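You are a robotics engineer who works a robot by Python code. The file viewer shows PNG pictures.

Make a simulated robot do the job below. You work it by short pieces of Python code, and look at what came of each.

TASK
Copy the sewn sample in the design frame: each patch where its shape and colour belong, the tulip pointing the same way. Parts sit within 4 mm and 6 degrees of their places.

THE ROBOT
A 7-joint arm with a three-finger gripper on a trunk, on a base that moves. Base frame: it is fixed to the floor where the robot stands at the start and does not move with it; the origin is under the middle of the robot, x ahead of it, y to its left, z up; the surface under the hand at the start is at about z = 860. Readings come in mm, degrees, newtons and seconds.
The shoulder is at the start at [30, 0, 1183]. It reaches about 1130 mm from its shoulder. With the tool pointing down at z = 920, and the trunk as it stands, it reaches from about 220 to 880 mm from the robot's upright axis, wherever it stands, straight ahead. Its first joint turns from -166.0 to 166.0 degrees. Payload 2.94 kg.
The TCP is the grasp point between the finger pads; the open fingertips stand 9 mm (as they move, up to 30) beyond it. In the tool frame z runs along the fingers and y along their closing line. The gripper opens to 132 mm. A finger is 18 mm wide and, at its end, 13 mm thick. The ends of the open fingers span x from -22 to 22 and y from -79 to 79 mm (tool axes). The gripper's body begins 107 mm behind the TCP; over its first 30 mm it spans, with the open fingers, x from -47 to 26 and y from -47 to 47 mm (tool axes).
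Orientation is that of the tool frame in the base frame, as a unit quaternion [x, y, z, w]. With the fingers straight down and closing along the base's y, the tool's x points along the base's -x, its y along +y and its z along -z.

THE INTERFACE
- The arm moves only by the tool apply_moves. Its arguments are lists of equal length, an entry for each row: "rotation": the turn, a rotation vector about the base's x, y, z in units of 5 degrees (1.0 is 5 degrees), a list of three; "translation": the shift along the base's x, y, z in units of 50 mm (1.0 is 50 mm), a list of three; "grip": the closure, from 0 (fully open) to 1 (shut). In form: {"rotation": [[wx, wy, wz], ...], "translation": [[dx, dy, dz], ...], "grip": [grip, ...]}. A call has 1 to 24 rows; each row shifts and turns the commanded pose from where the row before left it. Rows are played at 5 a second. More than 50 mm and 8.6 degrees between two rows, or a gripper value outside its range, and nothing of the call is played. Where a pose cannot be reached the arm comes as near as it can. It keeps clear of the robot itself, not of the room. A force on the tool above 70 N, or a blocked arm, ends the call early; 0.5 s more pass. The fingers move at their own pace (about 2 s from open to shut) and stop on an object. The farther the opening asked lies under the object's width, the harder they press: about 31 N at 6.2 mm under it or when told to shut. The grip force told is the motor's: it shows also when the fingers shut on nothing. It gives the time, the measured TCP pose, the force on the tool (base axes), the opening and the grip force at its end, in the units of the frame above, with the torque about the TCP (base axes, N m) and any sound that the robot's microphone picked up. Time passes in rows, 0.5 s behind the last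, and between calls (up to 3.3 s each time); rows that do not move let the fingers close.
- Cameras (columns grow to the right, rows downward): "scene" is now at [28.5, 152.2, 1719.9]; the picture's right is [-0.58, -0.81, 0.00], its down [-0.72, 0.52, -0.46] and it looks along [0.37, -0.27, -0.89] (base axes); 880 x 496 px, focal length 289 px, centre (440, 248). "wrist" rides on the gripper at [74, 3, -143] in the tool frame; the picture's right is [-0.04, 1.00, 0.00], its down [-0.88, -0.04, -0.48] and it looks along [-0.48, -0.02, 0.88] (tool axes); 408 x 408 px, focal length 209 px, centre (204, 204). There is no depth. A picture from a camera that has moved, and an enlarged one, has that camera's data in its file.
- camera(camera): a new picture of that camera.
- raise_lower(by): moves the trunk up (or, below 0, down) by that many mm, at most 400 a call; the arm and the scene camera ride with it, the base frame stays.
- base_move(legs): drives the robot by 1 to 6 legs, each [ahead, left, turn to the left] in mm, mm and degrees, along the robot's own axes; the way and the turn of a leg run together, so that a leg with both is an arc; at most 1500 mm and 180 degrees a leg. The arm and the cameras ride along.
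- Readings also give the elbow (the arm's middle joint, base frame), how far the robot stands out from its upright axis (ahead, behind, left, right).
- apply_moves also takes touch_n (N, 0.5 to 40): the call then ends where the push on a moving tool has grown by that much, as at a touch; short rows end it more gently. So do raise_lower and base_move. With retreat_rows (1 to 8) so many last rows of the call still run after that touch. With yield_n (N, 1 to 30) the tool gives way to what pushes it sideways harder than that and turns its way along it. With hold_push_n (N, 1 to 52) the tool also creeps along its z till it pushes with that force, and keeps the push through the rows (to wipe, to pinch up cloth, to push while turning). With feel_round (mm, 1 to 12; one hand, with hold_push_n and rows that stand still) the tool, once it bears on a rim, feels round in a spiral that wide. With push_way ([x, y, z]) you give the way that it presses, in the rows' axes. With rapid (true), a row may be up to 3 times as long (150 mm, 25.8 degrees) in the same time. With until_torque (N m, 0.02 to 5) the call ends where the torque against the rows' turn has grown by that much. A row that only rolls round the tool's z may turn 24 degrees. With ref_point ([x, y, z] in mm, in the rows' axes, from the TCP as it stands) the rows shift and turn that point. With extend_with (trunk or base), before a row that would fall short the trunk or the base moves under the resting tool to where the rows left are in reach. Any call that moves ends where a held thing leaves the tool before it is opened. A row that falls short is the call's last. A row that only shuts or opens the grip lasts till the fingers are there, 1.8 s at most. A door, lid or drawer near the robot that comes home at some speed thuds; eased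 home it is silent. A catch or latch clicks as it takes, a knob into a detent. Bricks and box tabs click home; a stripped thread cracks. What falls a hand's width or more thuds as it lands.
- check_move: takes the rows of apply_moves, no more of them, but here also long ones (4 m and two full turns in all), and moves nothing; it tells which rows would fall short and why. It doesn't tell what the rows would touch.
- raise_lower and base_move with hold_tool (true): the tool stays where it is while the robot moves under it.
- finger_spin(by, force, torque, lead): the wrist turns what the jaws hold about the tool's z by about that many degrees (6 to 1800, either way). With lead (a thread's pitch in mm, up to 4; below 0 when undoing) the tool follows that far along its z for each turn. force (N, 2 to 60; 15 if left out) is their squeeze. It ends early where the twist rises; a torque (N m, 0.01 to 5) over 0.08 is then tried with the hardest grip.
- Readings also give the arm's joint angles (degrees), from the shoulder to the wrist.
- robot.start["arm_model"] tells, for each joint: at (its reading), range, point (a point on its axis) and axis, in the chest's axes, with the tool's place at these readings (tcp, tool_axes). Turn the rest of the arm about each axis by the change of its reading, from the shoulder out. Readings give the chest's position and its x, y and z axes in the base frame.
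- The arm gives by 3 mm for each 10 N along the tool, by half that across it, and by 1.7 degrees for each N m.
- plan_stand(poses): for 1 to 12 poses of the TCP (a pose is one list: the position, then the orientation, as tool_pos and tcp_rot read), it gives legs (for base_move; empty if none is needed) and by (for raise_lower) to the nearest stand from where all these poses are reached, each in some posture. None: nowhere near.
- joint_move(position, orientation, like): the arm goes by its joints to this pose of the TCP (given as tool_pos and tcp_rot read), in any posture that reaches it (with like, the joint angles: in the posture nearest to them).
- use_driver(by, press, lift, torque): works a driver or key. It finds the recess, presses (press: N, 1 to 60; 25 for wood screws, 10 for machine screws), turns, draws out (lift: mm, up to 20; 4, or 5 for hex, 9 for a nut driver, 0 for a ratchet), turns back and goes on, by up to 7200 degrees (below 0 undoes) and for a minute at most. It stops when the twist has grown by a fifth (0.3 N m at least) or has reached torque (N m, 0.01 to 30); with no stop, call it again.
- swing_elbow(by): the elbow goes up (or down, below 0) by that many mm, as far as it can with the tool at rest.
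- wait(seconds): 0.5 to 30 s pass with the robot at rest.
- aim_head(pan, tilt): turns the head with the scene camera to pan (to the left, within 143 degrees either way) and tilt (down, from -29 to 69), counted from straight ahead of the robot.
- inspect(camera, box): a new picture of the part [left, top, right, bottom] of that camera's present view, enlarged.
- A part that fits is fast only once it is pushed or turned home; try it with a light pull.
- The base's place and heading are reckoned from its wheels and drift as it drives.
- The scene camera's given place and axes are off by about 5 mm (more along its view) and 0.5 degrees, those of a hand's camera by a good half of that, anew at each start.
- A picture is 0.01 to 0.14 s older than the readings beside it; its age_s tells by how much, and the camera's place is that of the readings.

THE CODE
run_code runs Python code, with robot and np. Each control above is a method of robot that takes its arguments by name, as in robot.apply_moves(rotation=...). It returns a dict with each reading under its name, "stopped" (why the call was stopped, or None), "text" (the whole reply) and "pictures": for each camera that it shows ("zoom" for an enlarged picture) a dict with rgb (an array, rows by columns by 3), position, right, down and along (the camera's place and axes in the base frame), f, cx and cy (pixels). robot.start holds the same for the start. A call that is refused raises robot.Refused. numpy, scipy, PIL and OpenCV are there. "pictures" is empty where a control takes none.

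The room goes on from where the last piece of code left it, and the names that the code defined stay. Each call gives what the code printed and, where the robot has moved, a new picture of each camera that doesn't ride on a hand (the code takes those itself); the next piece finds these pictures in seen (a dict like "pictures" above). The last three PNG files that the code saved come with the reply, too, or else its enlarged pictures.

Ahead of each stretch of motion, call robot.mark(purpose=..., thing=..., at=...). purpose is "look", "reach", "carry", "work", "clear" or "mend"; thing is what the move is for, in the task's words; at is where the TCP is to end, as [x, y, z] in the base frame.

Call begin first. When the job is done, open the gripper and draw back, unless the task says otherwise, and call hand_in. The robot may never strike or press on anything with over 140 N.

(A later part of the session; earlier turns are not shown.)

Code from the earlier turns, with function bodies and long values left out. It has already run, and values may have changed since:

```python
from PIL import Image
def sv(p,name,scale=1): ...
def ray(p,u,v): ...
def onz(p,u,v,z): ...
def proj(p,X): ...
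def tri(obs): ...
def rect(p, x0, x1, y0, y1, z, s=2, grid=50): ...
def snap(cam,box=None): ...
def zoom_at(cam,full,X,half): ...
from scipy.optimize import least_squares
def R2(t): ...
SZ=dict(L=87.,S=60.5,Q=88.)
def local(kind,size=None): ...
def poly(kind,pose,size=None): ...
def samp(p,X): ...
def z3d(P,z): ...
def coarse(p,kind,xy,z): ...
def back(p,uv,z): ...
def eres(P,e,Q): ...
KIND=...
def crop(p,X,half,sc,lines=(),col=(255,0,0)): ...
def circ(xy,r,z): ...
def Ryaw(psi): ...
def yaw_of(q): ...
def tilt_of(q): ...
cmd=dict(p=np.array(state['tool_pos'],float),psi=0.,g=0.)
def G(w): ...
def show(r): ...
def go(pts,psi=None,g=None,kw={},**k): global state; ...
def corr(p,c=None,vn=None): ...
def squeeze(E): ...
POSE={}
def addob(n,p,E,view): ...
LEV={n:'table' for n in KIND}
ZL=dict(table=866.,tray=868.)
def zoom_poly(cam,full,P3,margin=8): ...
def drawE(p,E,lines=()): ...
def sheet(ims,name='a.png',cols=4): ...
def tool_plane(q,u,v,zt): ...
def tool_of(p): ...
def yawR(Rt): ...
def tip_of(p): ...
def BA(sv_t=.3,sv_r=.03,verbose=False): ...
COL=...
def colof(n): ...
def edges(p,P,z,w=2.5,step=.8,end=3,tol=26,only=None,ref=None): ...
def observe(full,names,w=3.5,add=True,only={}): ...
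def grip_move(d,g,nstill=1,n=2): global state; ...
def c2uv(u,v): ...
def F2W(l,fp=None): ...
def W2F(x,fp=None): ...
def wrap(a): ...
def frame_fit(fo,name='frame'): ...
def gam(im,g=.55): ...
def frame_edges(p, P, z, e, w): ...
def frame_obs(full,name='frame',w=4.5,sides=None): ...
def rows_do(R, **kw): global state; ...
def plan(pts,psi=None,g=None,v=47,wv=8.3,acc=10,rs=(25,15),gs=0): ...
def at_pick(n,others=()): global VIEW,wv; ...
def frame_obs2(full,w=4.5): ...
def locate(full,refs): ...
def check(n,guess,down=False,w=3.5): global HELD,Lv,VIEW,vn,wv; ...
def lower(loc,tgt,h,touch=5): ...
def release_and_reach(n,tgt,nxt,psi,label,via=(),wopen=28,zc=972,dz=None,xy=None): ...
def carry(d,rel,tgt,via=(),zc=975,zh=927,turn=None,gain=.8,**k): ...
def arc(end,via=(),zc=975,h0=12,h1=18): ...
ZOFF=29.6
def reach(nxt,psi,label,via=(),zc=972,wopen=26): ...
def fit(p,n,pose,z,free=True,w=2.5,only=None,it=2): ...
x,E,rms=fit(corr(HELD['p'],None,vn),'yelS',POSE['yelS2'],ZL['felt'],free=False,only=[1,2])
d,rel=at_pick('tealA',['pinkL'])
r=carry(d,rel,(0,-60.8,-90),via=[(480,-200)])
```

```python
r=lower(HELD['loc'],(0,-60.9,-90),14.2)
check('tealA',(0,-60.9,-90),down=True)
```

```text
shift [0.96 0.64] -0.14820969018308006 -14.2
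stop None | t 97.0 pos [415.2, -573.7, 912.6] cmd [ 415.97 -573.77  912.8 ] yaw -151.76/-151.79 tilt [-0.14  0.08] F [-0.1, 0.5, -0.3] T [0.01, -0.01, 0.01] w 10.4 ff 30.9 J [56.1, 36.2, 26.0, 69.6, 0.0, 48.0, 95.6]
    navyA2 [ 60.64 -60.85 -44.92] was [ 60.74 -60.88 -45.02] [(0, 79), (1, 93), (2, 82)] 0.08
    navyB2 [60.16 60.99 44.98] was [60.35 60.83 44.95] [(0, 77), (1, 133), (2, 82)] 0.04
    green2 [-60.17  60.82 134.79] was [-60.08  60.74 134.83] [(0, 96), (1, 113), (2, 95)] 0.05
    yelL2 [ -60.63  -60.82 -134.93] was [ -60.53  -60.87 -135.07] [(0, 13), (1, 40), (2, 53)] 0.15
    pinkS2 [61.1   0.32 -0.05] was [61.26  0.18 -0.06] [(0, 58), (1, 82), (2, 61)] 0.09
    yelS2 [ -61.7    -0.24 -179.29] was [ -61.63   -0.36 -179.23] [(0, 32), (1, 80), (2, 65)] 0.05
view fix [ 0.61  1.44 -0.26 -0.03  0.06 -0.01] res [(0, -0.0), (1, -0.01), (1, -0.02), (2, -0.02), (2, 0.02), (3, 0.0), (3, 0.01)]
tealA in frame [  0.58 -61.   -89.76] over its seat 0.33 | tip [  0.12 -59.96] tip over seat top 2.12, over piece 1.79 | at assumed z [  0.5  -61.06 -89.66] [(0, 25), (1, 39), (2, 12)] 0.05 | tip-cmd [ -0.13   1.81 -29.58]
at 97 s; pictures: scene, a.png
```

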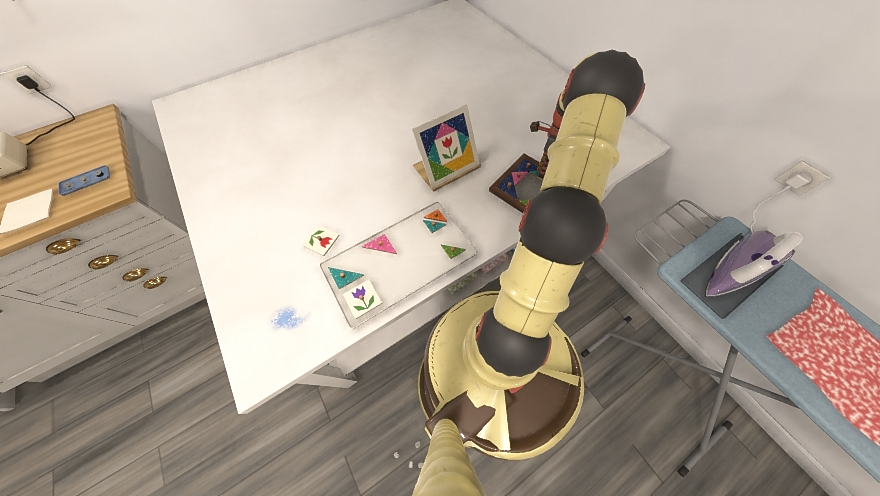

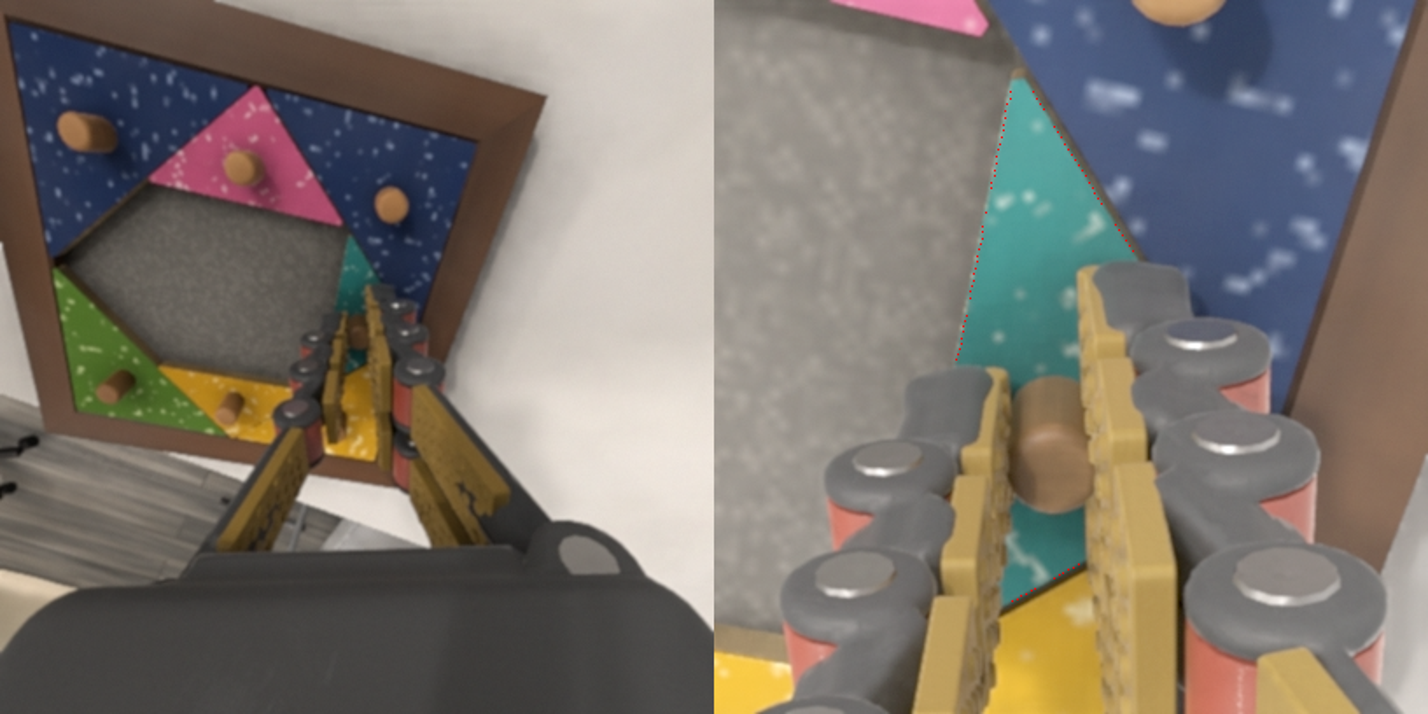

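```python
def reach(nxt,psi,label,via=(),zc=972,wopen=None):
    e=[*POSE[nxt][:2],ZL[LEV[nxt]]+3.1+ZOFF]
    robot.mark(purpose='reach',thing=label,at=[float(k) for k in e])
    return go(arc(e,via,zc),psi,None if wopen is None else G(wopen),gs=30,v=49)
BIAS=np.array([.5,2.1])
r=release_and_reach('tealA',tuple(HELD['loc']),'tealB',-152,'small teal triangle patch in the tray',wopen=23,dz=0,zc=968)
if r: d,rel=at_pick('tealB',['orange','greenS'])
```

```text
nudge [0. 0.] 0.0 0
stop None | t 97.9 pos [416.3, -571.7, 912.9] cmd [ 415.97 -573.77  912.8 ] yaw -151.76/-151.79 tilt [-0.14  0.08] F [-0.2, -0.1, 0.1] T [-0.01, -0.01, 0.03] w 23.3 ff 0.1 J [56.0, 36.3, 26.0, 69.5, 0.0, 48.1, 95.7]
    navyA2 [ 60.67 -60.9  -44.93] was [ 60.74 -60.88 -45.02] [(0, 79), (1, 67), (2, 66)] 0.07
    navyB2 [60.19 60.91 44.96] was [60.35 60.83 44.95] [(0, 77), (1, 133), (2, 84)] 0.04
    green2 [-60.15  60.78 134.77] was [-60.08  60.74 134.83] [(0, 95), (1, 118), (2, 95)] 0.05
    yelL2 [ -60.57  -60.91 -134.91] was [ -60.53  -60.87 -135.07] [(0, 44), (1, 39), (2, 54)] 0.08
    pinkS2 [61.15  0.26 -0.07] was [61.26  0.18 -0.06] [(0, 59), (1, 82), (2, 61)] 0.08
    yelS2 [ -61.66   -0.27 -179.31] was [ -61.63   -0.36 -179.23] [(0, 15), (1, 71), (2, 65)] 0.06
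view fix [ 0.05  1.92 -0.61  0.03  0.03 -0.03] res [(0, -0.01), (1, -0.0), (1, -0.0), (2, -0.04), (2, 0.01), (3, 0.01), (3, 0.02)]
tealA in frame [  1.59 -60.99 -89.68] over its seat -0.21 | tip [  0.93 -59.96] tip over seat top 2.17, over piece 2.39 | at assumed z [  1.64 -60.95 -89.76] [(0, 27), (1, 40), (2, 34)] 0.05 | tip-cmd [  0.66   1.99 -29.53]
stop None | t 102.3 pos [475.1, -125.8, 902.3] cmd [ 476.06 -128.79  903.1 ] yaw -152.23/-152.00 tilt [-0.33 -0.08] F [-1.0, 0.4, 0.7] T [0.01, 0.03, -0.01] w 23.3 ff 0.0 J [15.9, 9.2, 40.1, 103.2, -0.1, 27.5, 136.4]
wrist tealB [ 475.44 -127.24  132.52   61.81] d [-1.11 -0.55  0.16] [(0, 30), (1, 31), (2, 44)] 0.03
wrist orange [ 502.88 -157.09  -47.54   61.8 ] d [-0.88 -0.53  0.09] [(0, 58), (1, 22), (2, 38)] 0.04
wrist greenS [ 359.03 -122.33  132.25   61.73] d [-1.59 -0.93 -0.15] [(0, 24), (1, 38)] 0.05
knob - tip [ 0.6  -0.12 -2.85] angle rel. to hand -75.34759908624119
at 102 s; pictures: scene, b.png, a.png
```

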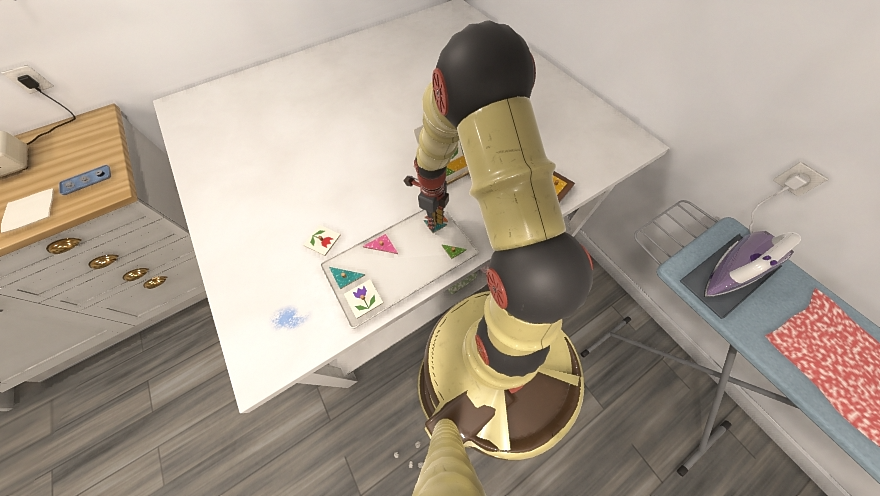

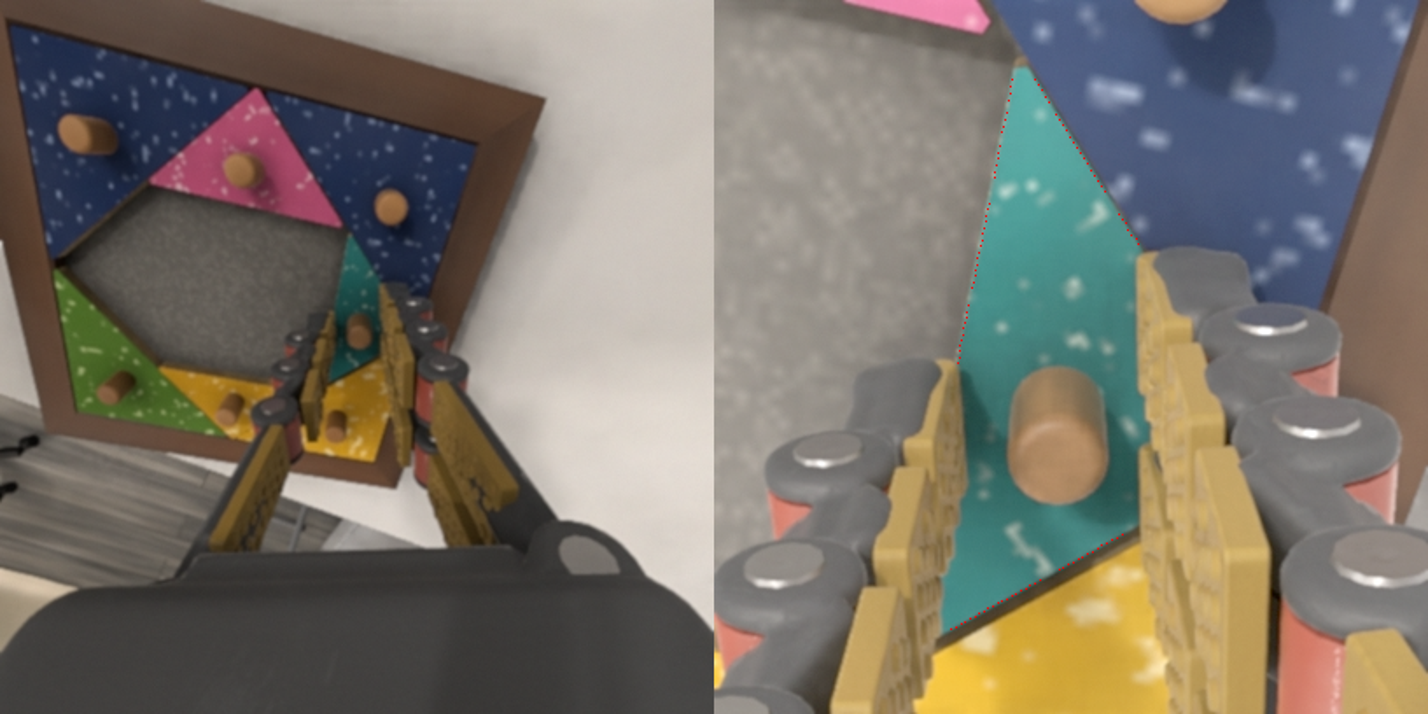

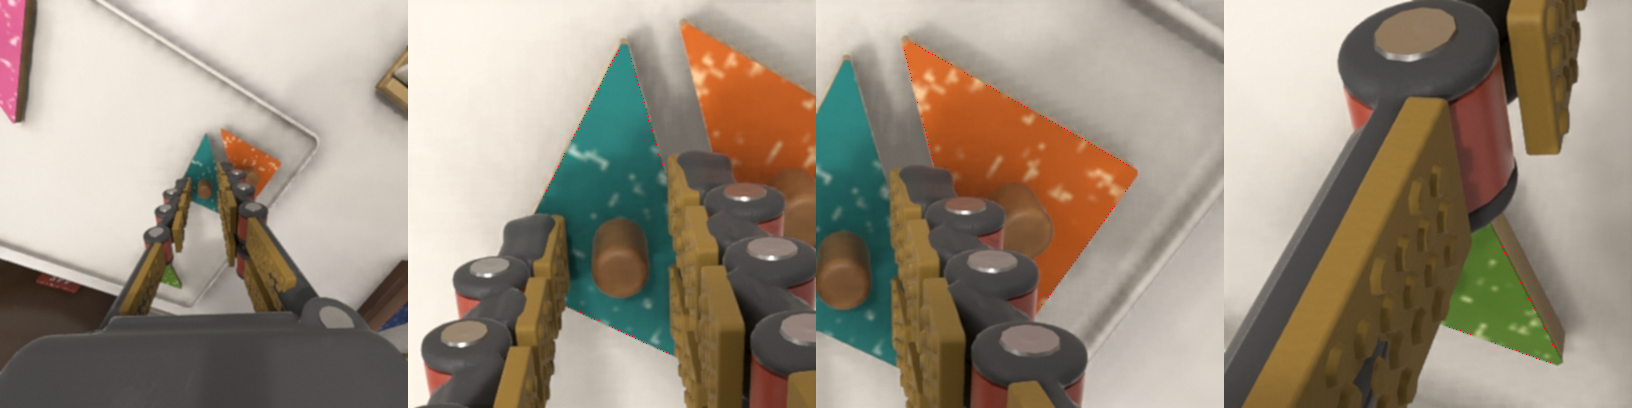

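```python
robot.mark(purpose='carry',thing='small teal triangle patch to the left side of the design frame',at=[*F2W([0,61]),914])
r=carry(d,rel,(0,61.3,90),zc=970)
check('tealB',(0,60.8,90))
```

```text
rows 14 turn -29.522400913758815
stop None | t 107.4 pos [387.7, -453.7, 926.9] cmd [ 387.68 -456.    927.  ] yaw 178.51/-181.52 tilt [-0.35 -0.22] F [-0.4, -0.4, 0.0] T [-0.01, -0.01, 0.01] w 10.3 ff 31.1 J [51.7, 20.5, 33.2, 87.5, -0.5, 38.6, 130.1]
    navyA2 [ 60.6  -60.92 -45.08] was [ 60.74 -60.88 -45.02] [(0, 72), (1, 95), (2, 87)] 0.1
    navyB2 [60.13 60.92 45.  ] was [60.35 60.83 44.95] [(0, 78), (1, 100), (2, 85)] 0.16
    green2 [-60.16  60.78 134.83] was [-60.08  60.74 134.83] [(0, 24), (1, 28), (2, 34)] 0.06
    yelL2 [ -60.6   -60.92 -134.95] was [ -60.53  -60.87 -135.07] [(0, 72), (1, 121), (2, 96)] 0.07
    pinkS2 [61.12  0.26 -0.05] was [61.26  0.18 -0.06] [(0, 58), (1, 84), (2, 61)] 0.09
    yelS2 [ -61.68   -0.34 -179.43] was [ -61.63   -0.36 -179.23] [(0, 62), (1, 67), (2, 38)] 0.09
    tealA2 [  1.58 -60.87 -89.73] was [  1.64 -60.95 -89.76] [(0, 58), (1, 84), (2, 58)] 0.07
view fix [ 0.4   0.89  0.19 -0.03  0.06 -0.05] res [(0, -0.03), (0, 0.02), (1, -0.01), (1, -0.04), (2, 0.02), (2, -0.01), (3, 0.02), (3, 0.0)]
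tealB in frame [-0.13 60.22 91.34] over its seat 12.63 | tip [ 0.11 60.89] tip over seat top 15.27, over piece 2.64 | at assumed z [-0.29 60.34 91.22] [(0, 11), (1, 26), (2, 50)] 0.04 | tip-cmd [  0.7    1.73 -30.63]
at 107 s; pictures: scene, a.png
```

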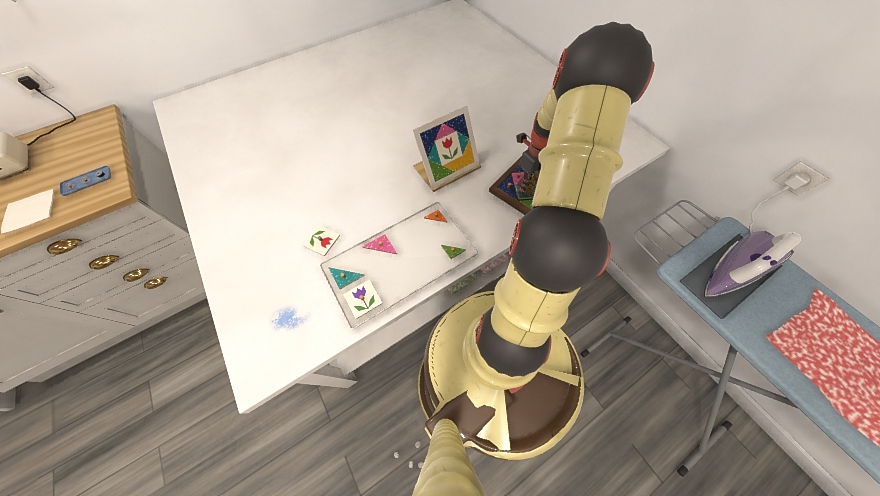

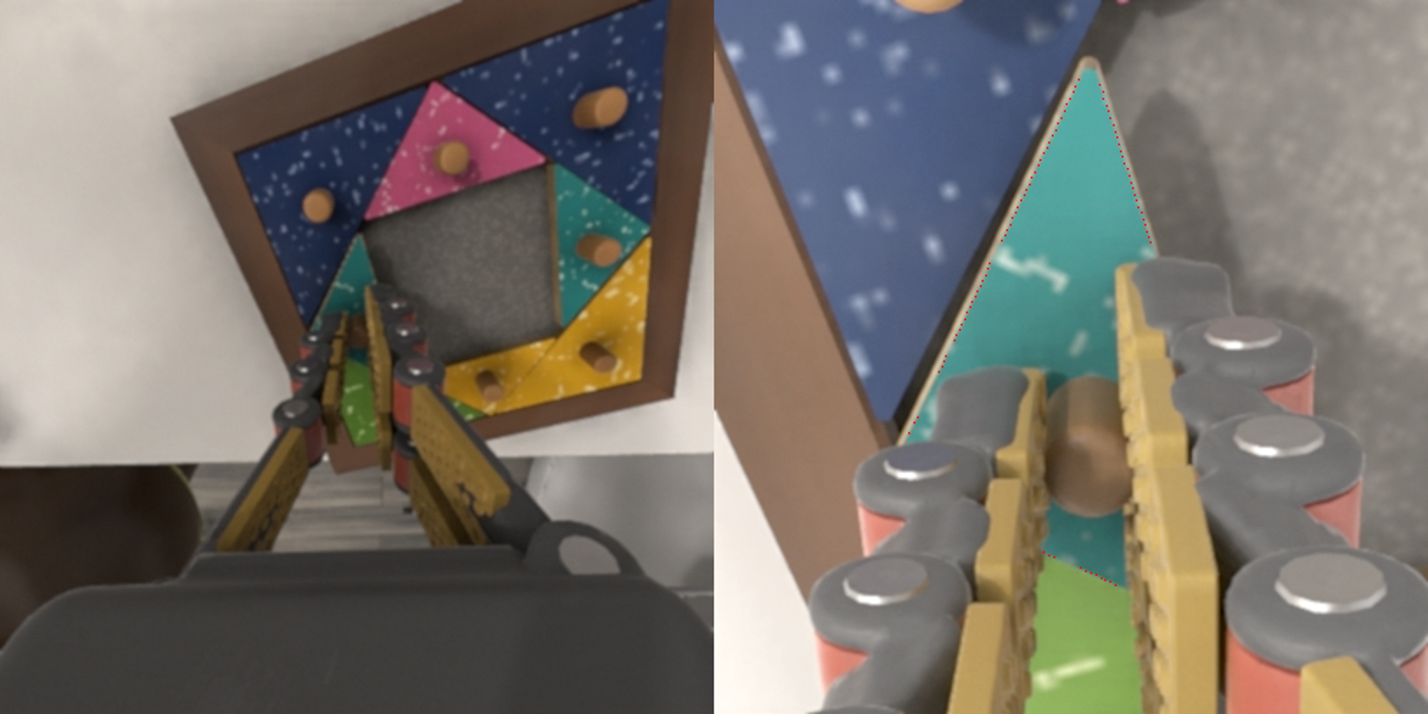

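```python
r=lower(HELD['loc'],(0,60.9,90),12.7)
check('tealB',(0,60.9,90),down=True)
s_=snap('scene'); pt=zoom_at('scene',corr(s_),[655,213,866],41)
Image.fromarray(rect(corr(pt),580,730,140,290,ZL['table'],6,25)).save('b.png')
```

```text
shift [0.06 0.65] -1.341607908518938 -12.7
stop None | t 108.7 pos [387.5, -454.8, 914.0] cmd [ 387.74 -455.35  914.3 ] yaw 176.91/-182.86 tilt [-0.35 -0.11] F [-0.1, -0.3, 0.2] T [0.02, 0.0, 0.01] w 10.3 ff 30.7 J [51.7, 21.4, 33.8, 87.3, -0.5, 37.5, 131.8]
    navyA2 [ 60.5  -60.98 -45.17] was [ 60.74 -60.88 -45.02] [(0, 48), (1, 95), (2, 81)] 0.09
    navyB2 [60.12 60.91 44.94] was [60.35 60.83 44.95] [(0, 78), (1, 106), (2, 86)] 0.16
    green2 [-60.47  60.88 135.12] was [-60.08  60.74 134.83] [(0, 21), (1, 46), (2, 44)] 0.15
    yelL2 [ -60.67  -60.94 -134.94] was [ -60.53  -60.87 -135.07] [(0, 74), (1, 120), (2, 98)] 0.08
    pinkS2 [61.08  0.21 -0.05] was [61.26  0.18 -0.06] [(0, 58), (1, 84), (2, 59)] 0.1
    yelS2 [ -61.74   -0.33 -179.43] was [ -61.63   -0.36 -179.23] [(0, 62), (1, 60), (2, 42)] 0.09
    tealA2 [  1.55 -60.92 -89.76] was [  1.64 -60.95 -89.76] [(0, 58), (1, 84), (2, 57)] 0.07
view fix [ 1.26  0.33 -0.42 -0.05 -0.    0.03] res [(0, -0.04), (0, 0.01), (1, -0.01), (1, -0.04), (2, 0.04), (3, 0.02), (3, 0.02)]
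tealB in frame [-0.82 61.47 89.6 ] over its seat 0.94 | tip [-0.85 62.17] tip over seat top 2.89, over piece 1.95 | at assumed z [-1.07 61.64 89.45] [(0, 8), (1, 26), (2, 50)] 0.04 | tip-cmd [ -0.58   2.1  -30.31]
at 109 s; pictures: scene, a.png, b.png
```

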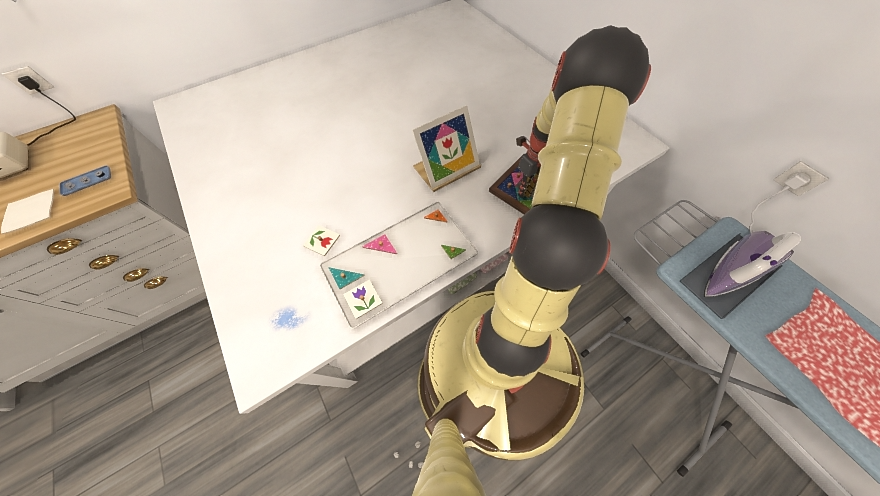

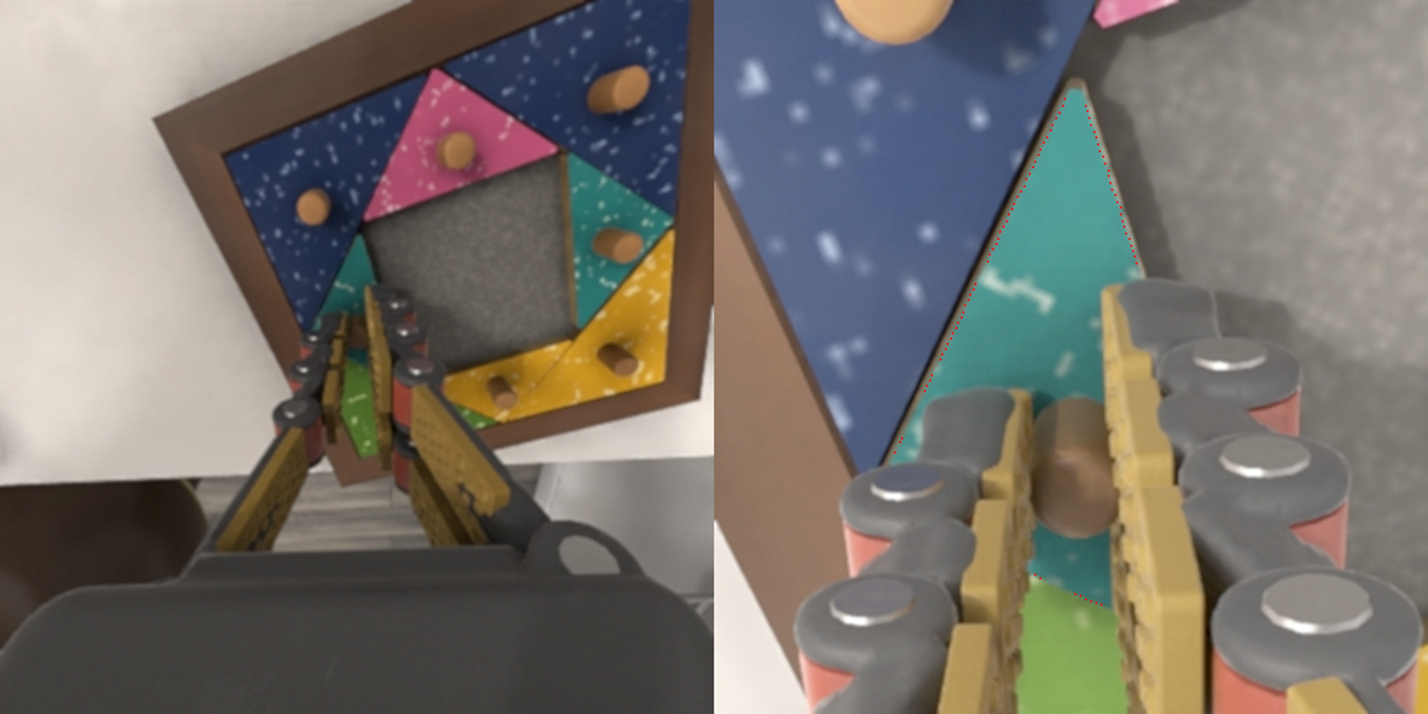

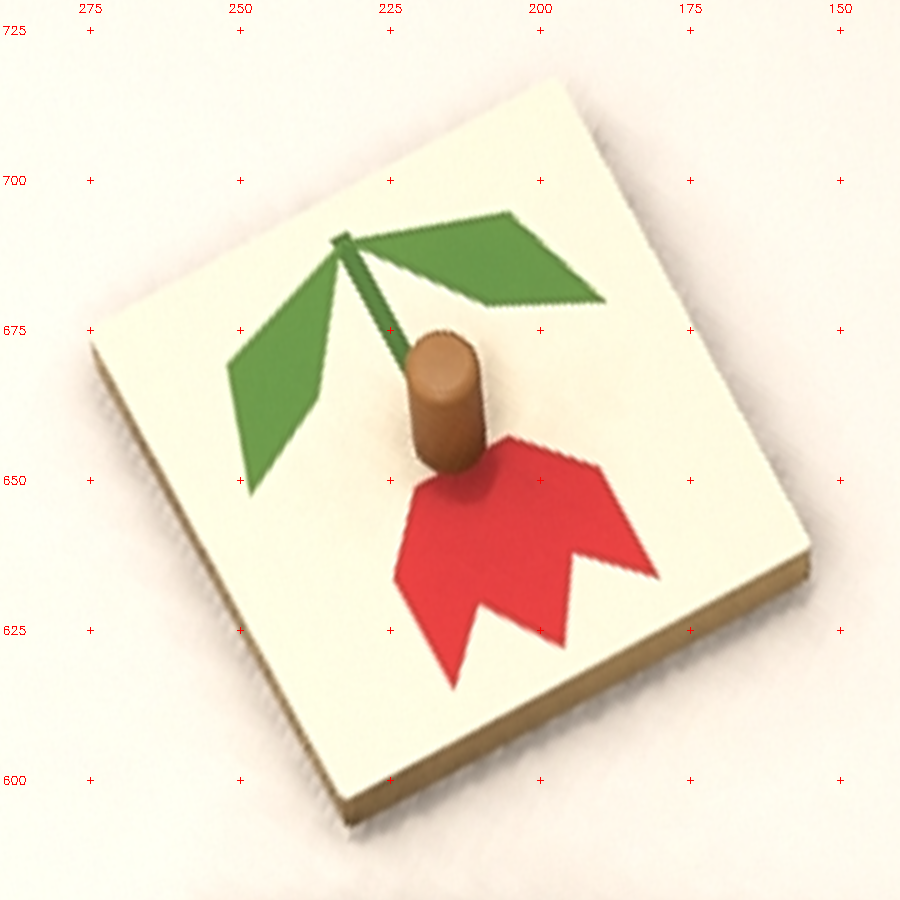

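```python
POSE['tulip']=np.array([656.5,214.8,-151.35]); SZ['Q']=88.9
BIAS=np.array([.7,1.5])
r=release_and_reach('tealB',(-.2,61.3,90),'tulip',-115,'square patch with the red tulip',via=[(470,-170)],wopen=28,dz=-.4)
wv=snap('wrist'); pt=zoom_poly('wrist',wv,z3d(poly('Q',POSE['tulip']),ZL['table'])); print(tip_of(wv))
x=POSE['tulip']; Image.fromarray(crop(corr(pt),[*x[:2],866],215,2.4,[z3d(poly('Q',x),ZL['table']),circ(x,6,ZL['table']),circ(x,6,ZL['table']+16)])).save('a.png')
```

```text
nudge [ 0.79 -0.07] 0.40358163693059623 -0.4
stop None | t 109.5 pos [389.1, -454.1, 914.3] cmd [ 388.52 -455.42  913.9 ] yaw 177.25/-182.46 tilt [-0.46  0.13] F [-0.1, 0.2, -0.1] T [-0.02, -0.04, 0.0] w 27.9 ff 0.0 J [51.6, 21.5, 33.7, 87.1, -0.5, 37.7, 131.5]
    navyA2 [ 60.5  -61.03 -45.15] was [ 60.74 -60.88 -45.02] [(0, 53), (1, 95), (2, 82)] 0.1
    navyB2 [60.08 60.86 45.01] was [60.35 60.83 44.95] [(0, 72), (1, 88), (2, 88)] 0.28
    green2 [-60.22  60.81 134.72] was [-60.08  60.74 134.83] [(0, 30), (1, 46), (2, 77)] 0.06
    yelL2 [ -60.67  -60.96 -134.97] was [ -60.53  -60.87 -135.07] [(0, 75), (1, 119), (2, 98)] 0.08
    pinkS2 [61.08  0.21 -0.06] was [61.26  0.18 -0.06] [(0, 57), (1, 81), (2, 60)] 0.1
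    yelS2 [ -61.6    -0.52 -179.5 ] was [ -61.63   -0.36 -179.23] [(0, 62), (1, 51)] 0.06
    tealA2 [  1.52 -60.95 -89.76] was [  1.64 -60.95 -89.76] [(0, 57), (1, 82), (2, 57)] 0.07
view fix [ 1.18  0.92 -0.33 -0.    0.11 -0.05] res [(0, -0.02), (0, 0.01), (1, -0.01), (1, -0.03), (2, 0.01), (3, 0.02), (3, 0.01)]
tealB in frame [ 0.96 60.88 89.95] over its seat 0.20 | tip [ 0.51 61.66] tip over seat top 3.17, over piece 2.97 | at assumed z [ 0.9  60.94 89.88] [(0, 37), (1, 34), (2, 45)] 0.04 | tip-cmd [  0.07   1.99 -29.63]
stop None | t 115.1 pos [655.7, 215.7, 899.4] cmd [655.8  213.3  898.85] yaw -115.32/-115.00 tilt [-0.33 -0.34] F [0.2, -0.5, -0.1] T [0.0, 0.02, 0.0] w 27.9 ff 0.1 J [-19.0, 33.2, 29.1, 73.7, -0.5, 44.0, 134.7]
[655.94 214.33 870.45]
at 115 s; pictures: scene, b.png, a.png
```

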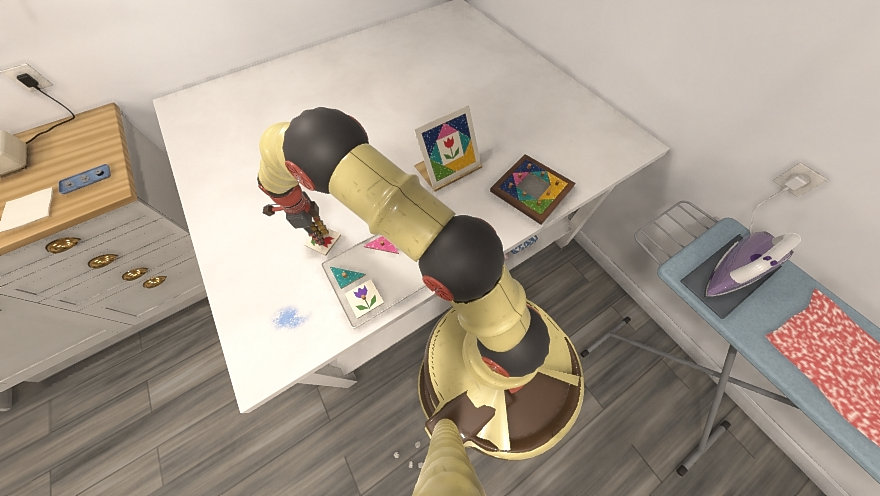

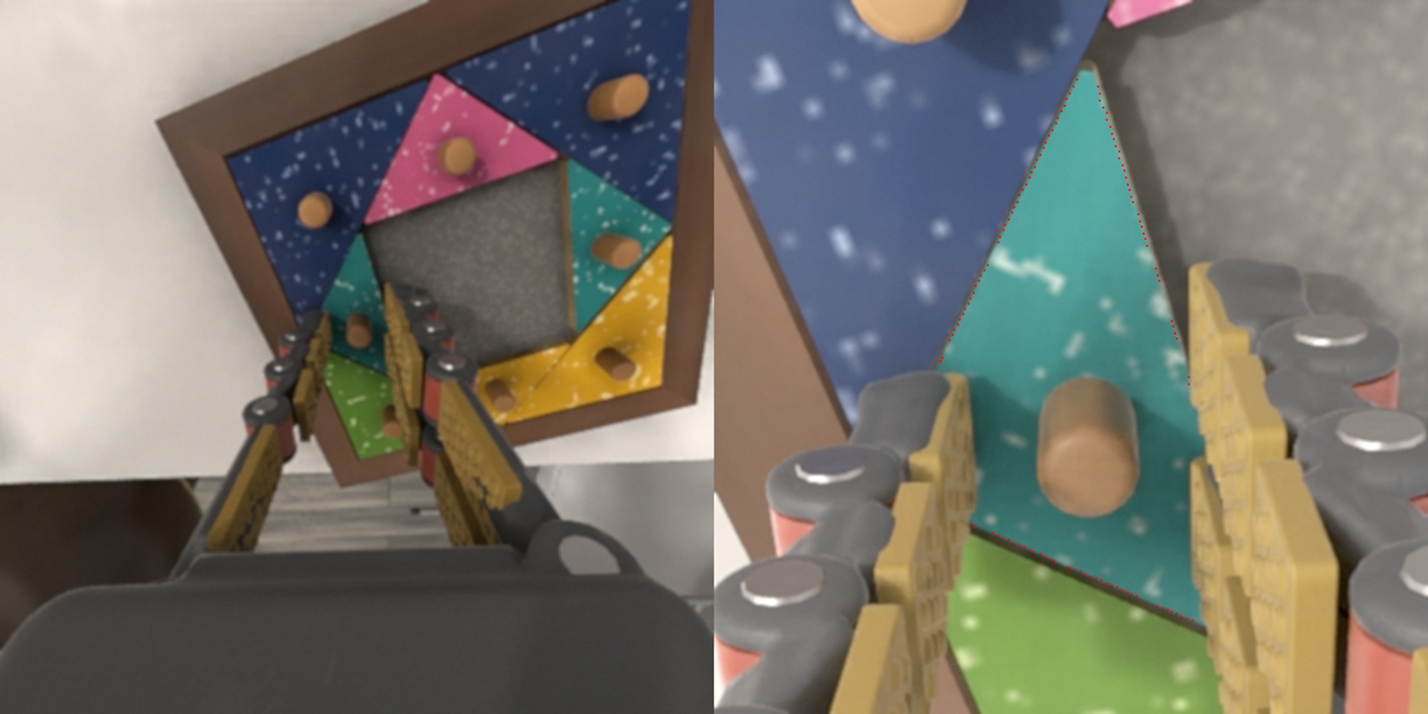

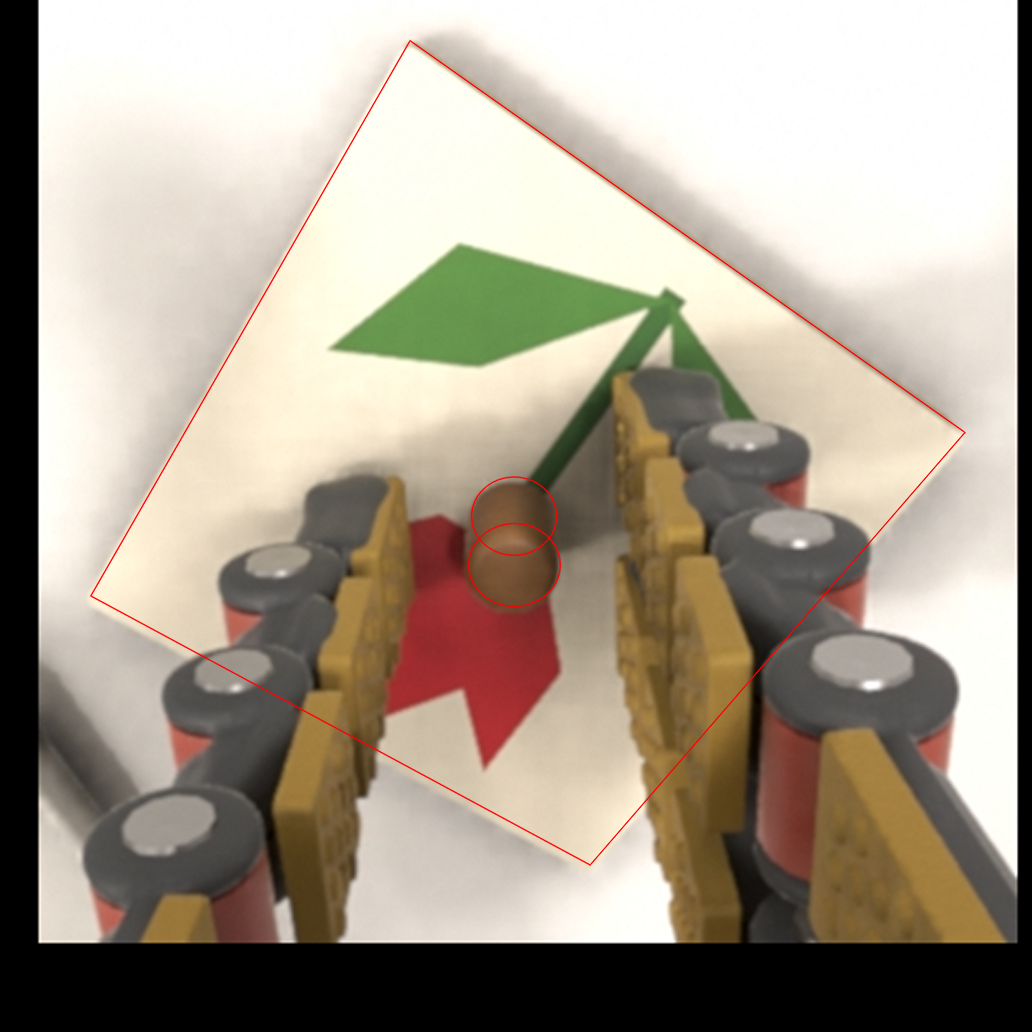

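```python
rel=wrap(-151.35-yawR(tool_of(wv)[1])); psi=13.13-rel; print(rel,psi)
BIAS=np.array([.8,1.8]); T=F2W([-.3,0])+.9*np.array([np.cos(np.radians(psi-90)),np.sin(np.radians(psi-90))])
keep=dict(cmd); cmd['g']=1.
pts=arc([*T,928],[(490,-170)],980,h0=12,h1=16)
rows,P,Y=plan(pts,psi,v=49.7,wv=8.55,acc=11,rs=(5,8)); cmd.update(keep)
print(len(P)-1); print(np.c_[P,Y][[0,1,2,3,4,5,-6,-5,-4,-3,-2,-1]])
if len(P)<=25: print(robot.check_move(**rows)['text'])
```

```text
-36.085696660524434 49.215696660524436
23
[[ 655.8   213.3   898.85 -115.  ]
 [ 655.8   213.3   904.35 -114.99]
 [ 655.8   213.3   920.85 -110.11]
 [ 655.65  212.95  948.32 -101.87]
 [ 643.07  183.86  967.6   -93.63]
 [ 625.1   142.32  975.63  -85.39]
 [ 425.4  -423.13  980.06   21.69]
 [ 414.06 -467.58  976.71   29.93]
 [ 404.68 -504.32  970.32   38.17]
 [ 401.69 -516.06  950.     46.35]
 [ 401.69 -516.06  933.5    49.22]
 [ 401.69 -516.06  928.     49.22]]
every row is in reach
at 115 s; pictures: scene
```

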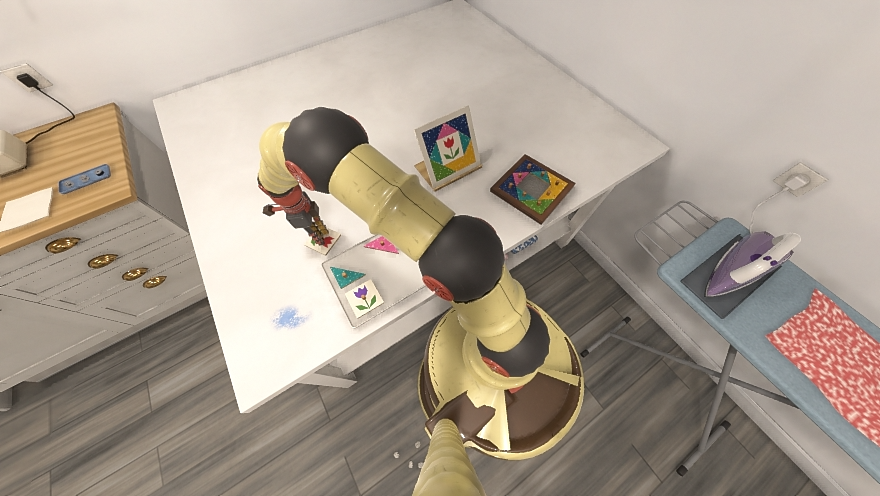

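```python
robot.mark(purpose='carry',thing='square patch with the red tulip to the middle of the design frame',at=[*F2W([0,0]),914])
r=rows_do([(0,0,0,0,1)]); assert 9<r['gripper_width']<12 and r['finger_force']>25
r=go(pts,psi,v=48.5,wv=8.4,acc=10,rs=(8,10))
COL['tulip']=(225,215,190)
check('tulip',(0,0,0))
```

```text
stop None | t 116.2 pos [656.9, 213.8, 899.1] cmd [655.8  213.3  898.85] yaw -115.32/-115.00 tilt [ 0.03 -0.25] F [-0.2, 0.0, 0.0] T [0.01, 0.01, 0.01] w 10.7 ff 30.6 J [-18.9, 32.9, 29.2, 74.0, -0.1, 43.5, 134.3]
stop None | t 122.1 pos [401.3, -515.7, 928.8] cmd [ 401.69 -516.06  928.  ] yaw 49.13/49.22 tilt [-0.09  0.46] F [0.5, -0.6, -0.8] T [-0.03, 0.01, 0.0] w 10.7 ff 31.0 J [54.4, 27.5, 30.1, 78.4, 0.4, 44.1, -103.9]
    navyA2 [ 60.81 -60.84 -45.07] was [ 60.74 -60.88 -45.02] [(0, 70), (1, 72), (2, 88)] 0.14
    navyB2 [60.27 60.33 45.03] was [60.35 60.83 44.95] [(0, 11), (1, 32), (2, 35)] 0.29
    green2 [-60.03  60.85 134.79] was [-60.08  60.74 134.83] [(0, 97), (1, 110), (2, 96)] 0.08
    yelL2 [ -60.39  -60.87 -134.95] was [ -60.53  -60.87 -135.07] [(0, 89), (1, 111), (2, 93)] 0.09
    pinkS2 [61.48  0.36 -0.04] was [61.26  0.18 -0.06] [(0, 9), (2, 41)] 0.03
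    yelS2 [ -61.65   -0.34 -179.31] was [ -61.63   -0.36 -179.23] [(0, 53), (2, 56)] 0.03
    tealA2 [  1.77 -60.86 -89.8 ] was [  1.64 -60.95 -89.76] [(0, 59), (2, 39)] 0.04
    tealB2 [ 1.02 60.95 89.9 ] was [ 0.9  60.94 89.88] [(0, 52), (2, 15)] 0.04
view fix [-0.14 -0.1  -1.24  0.02  0.05 -0.04] res [(0, 0.02), (0, -0.01), (1, 0.0), (1, 0.01), (2, -0.0), (2, 0.02), (3, -0.01), (3, 0.01)]
tulip in frame [-0.52 -0.28  1.45] over its seat 15.95 | tip [ 0.3  -0.75] tip over seat top 17.48, over piece 1.53 | at assumed z [-0.25 -0.24  1.46] [(0, 47), (1, 105), (2, 105), (3, 55)] 0.07 | tip-cmd [  0.87   1.79 -29.42]
at 122 s; pictures: scene, a.png
```

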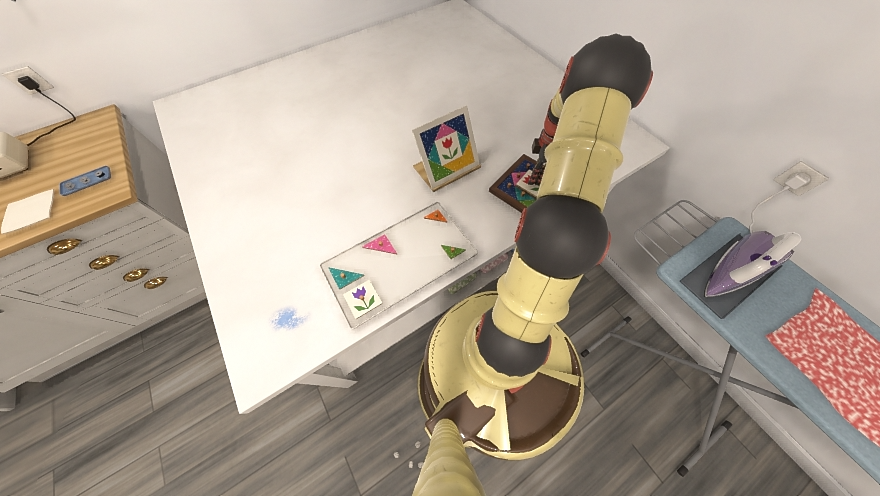

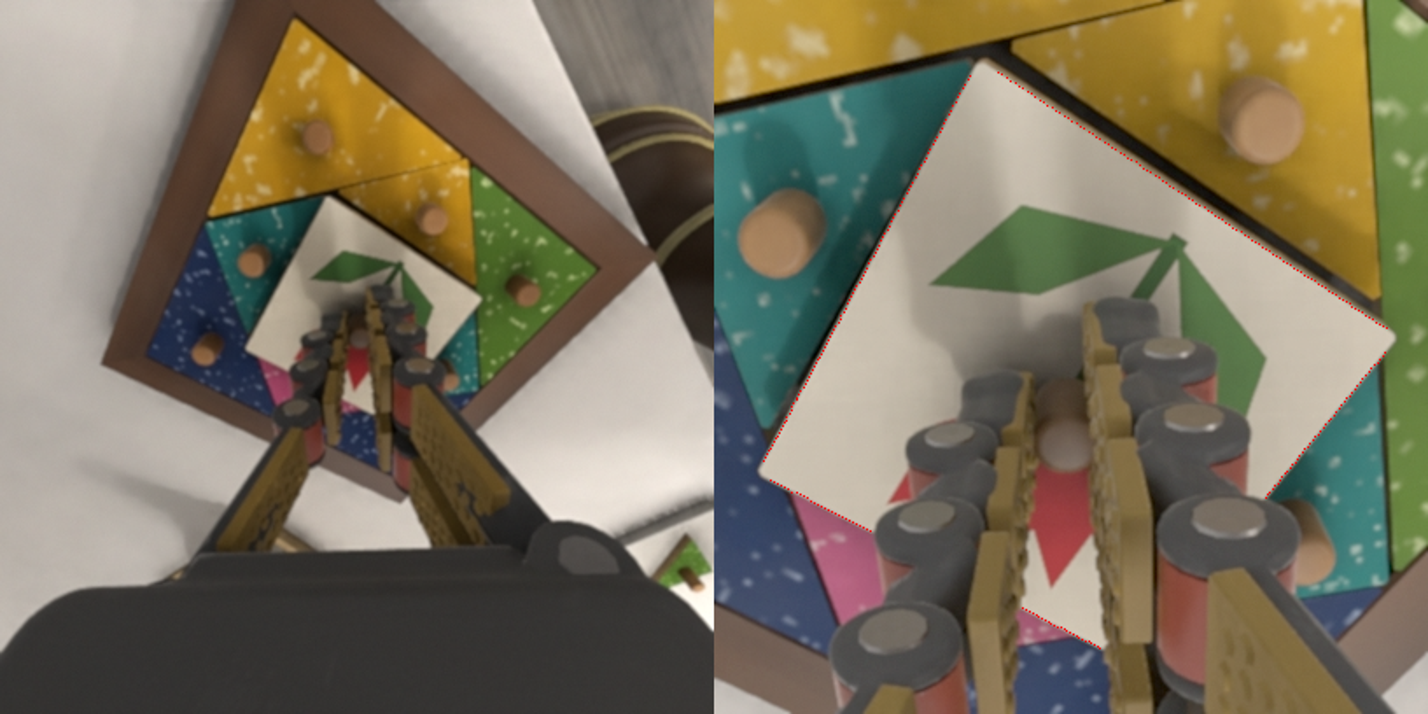

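```python
r=lower(HELD['loc'],(-.1,0,.1),15.2)
check('tulip',(0,0,0),down=True,w=2)
```

```text
shift [0.22 0.32] -1.3508574424841129 -15.2
stop None | t 123.3 pos [400.4, -513.9, 913.3] cmd [ 401.91 -515.74  912.8 ] yaw 47.90/47.86 tilt [0.37 0.29] F [0.1, 0.2, 0.9] T [0.0, 0.0, 0.02] w 10.7 ff 30.7 J [54.5, 28.2, 30.9, 78.4, 0.6, 42.1, -102.9]
    navyA2 [ 60.82 -60.85 -45.07] was [ 60.74 -60.88 -45.02] [(0, 79), (1, 91), (2, 88)] 0.12
    navyB2 [60.37 60.21 45.11] was [60.35 60.83 44.95] [(1, 39), (2, 54)] 0.05
    green2 [-60.03  60.88 134.8 ] was [-60.08  60.74 134.83] [(0, 97), (1, 121), (2, 98)] 0.1
    yelL2 [ -60.36  -60.85 -134.95] was [ -60.53  -60.87 -135.07] [(0, 89), (1, 132), (2, 93)] 0.07
    pinkS2 [61.29  0.19 -0.15] was [61.26  0.18 -0.06] [(0, 21), (1, 48), (2, 46)] 0.11
    yelS2 [ -61.54   -0.36 -179.3 ] was [ -61.63   -0.36 -179.23] [(0, 61), (1, 78), (2, 67)] 0.08
    tealA2 [  1.77 -60.74 -89.78] was [  1.64 -60.95 -89.76] [(0, 59), (1, 83), (2, 58)] 0.1
    tealB2 [ 0.89 60.8  89.91] was [ 0.9  60.94 89.88] [(0, 57), (1, 40), (2, 8)] 0.08
view fix [ 2.08 -0.57 -0.83 -0.05 -0.01 -0.05] res [(0, 0.02), (0, -0.02), (1, 0.01), (1, 0.02), (2, 0.0), (2, 0.01), (3, -0.02), (3, 0.01)]
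tulip in frame [-0.78  0.87  0.28] over its seat 0.29 | tip [0.04 0.43] tip over seat top 1.90, over piece 1.61 | at assumed z [-0.71  0.9   0.25] [(0, 47), (1, 104), (2, 104), (3, 54)] 0.04 | tip-cmd [  0.14   2.56 -29.8 ]
at 123 s; pictures: scene, a.png
```

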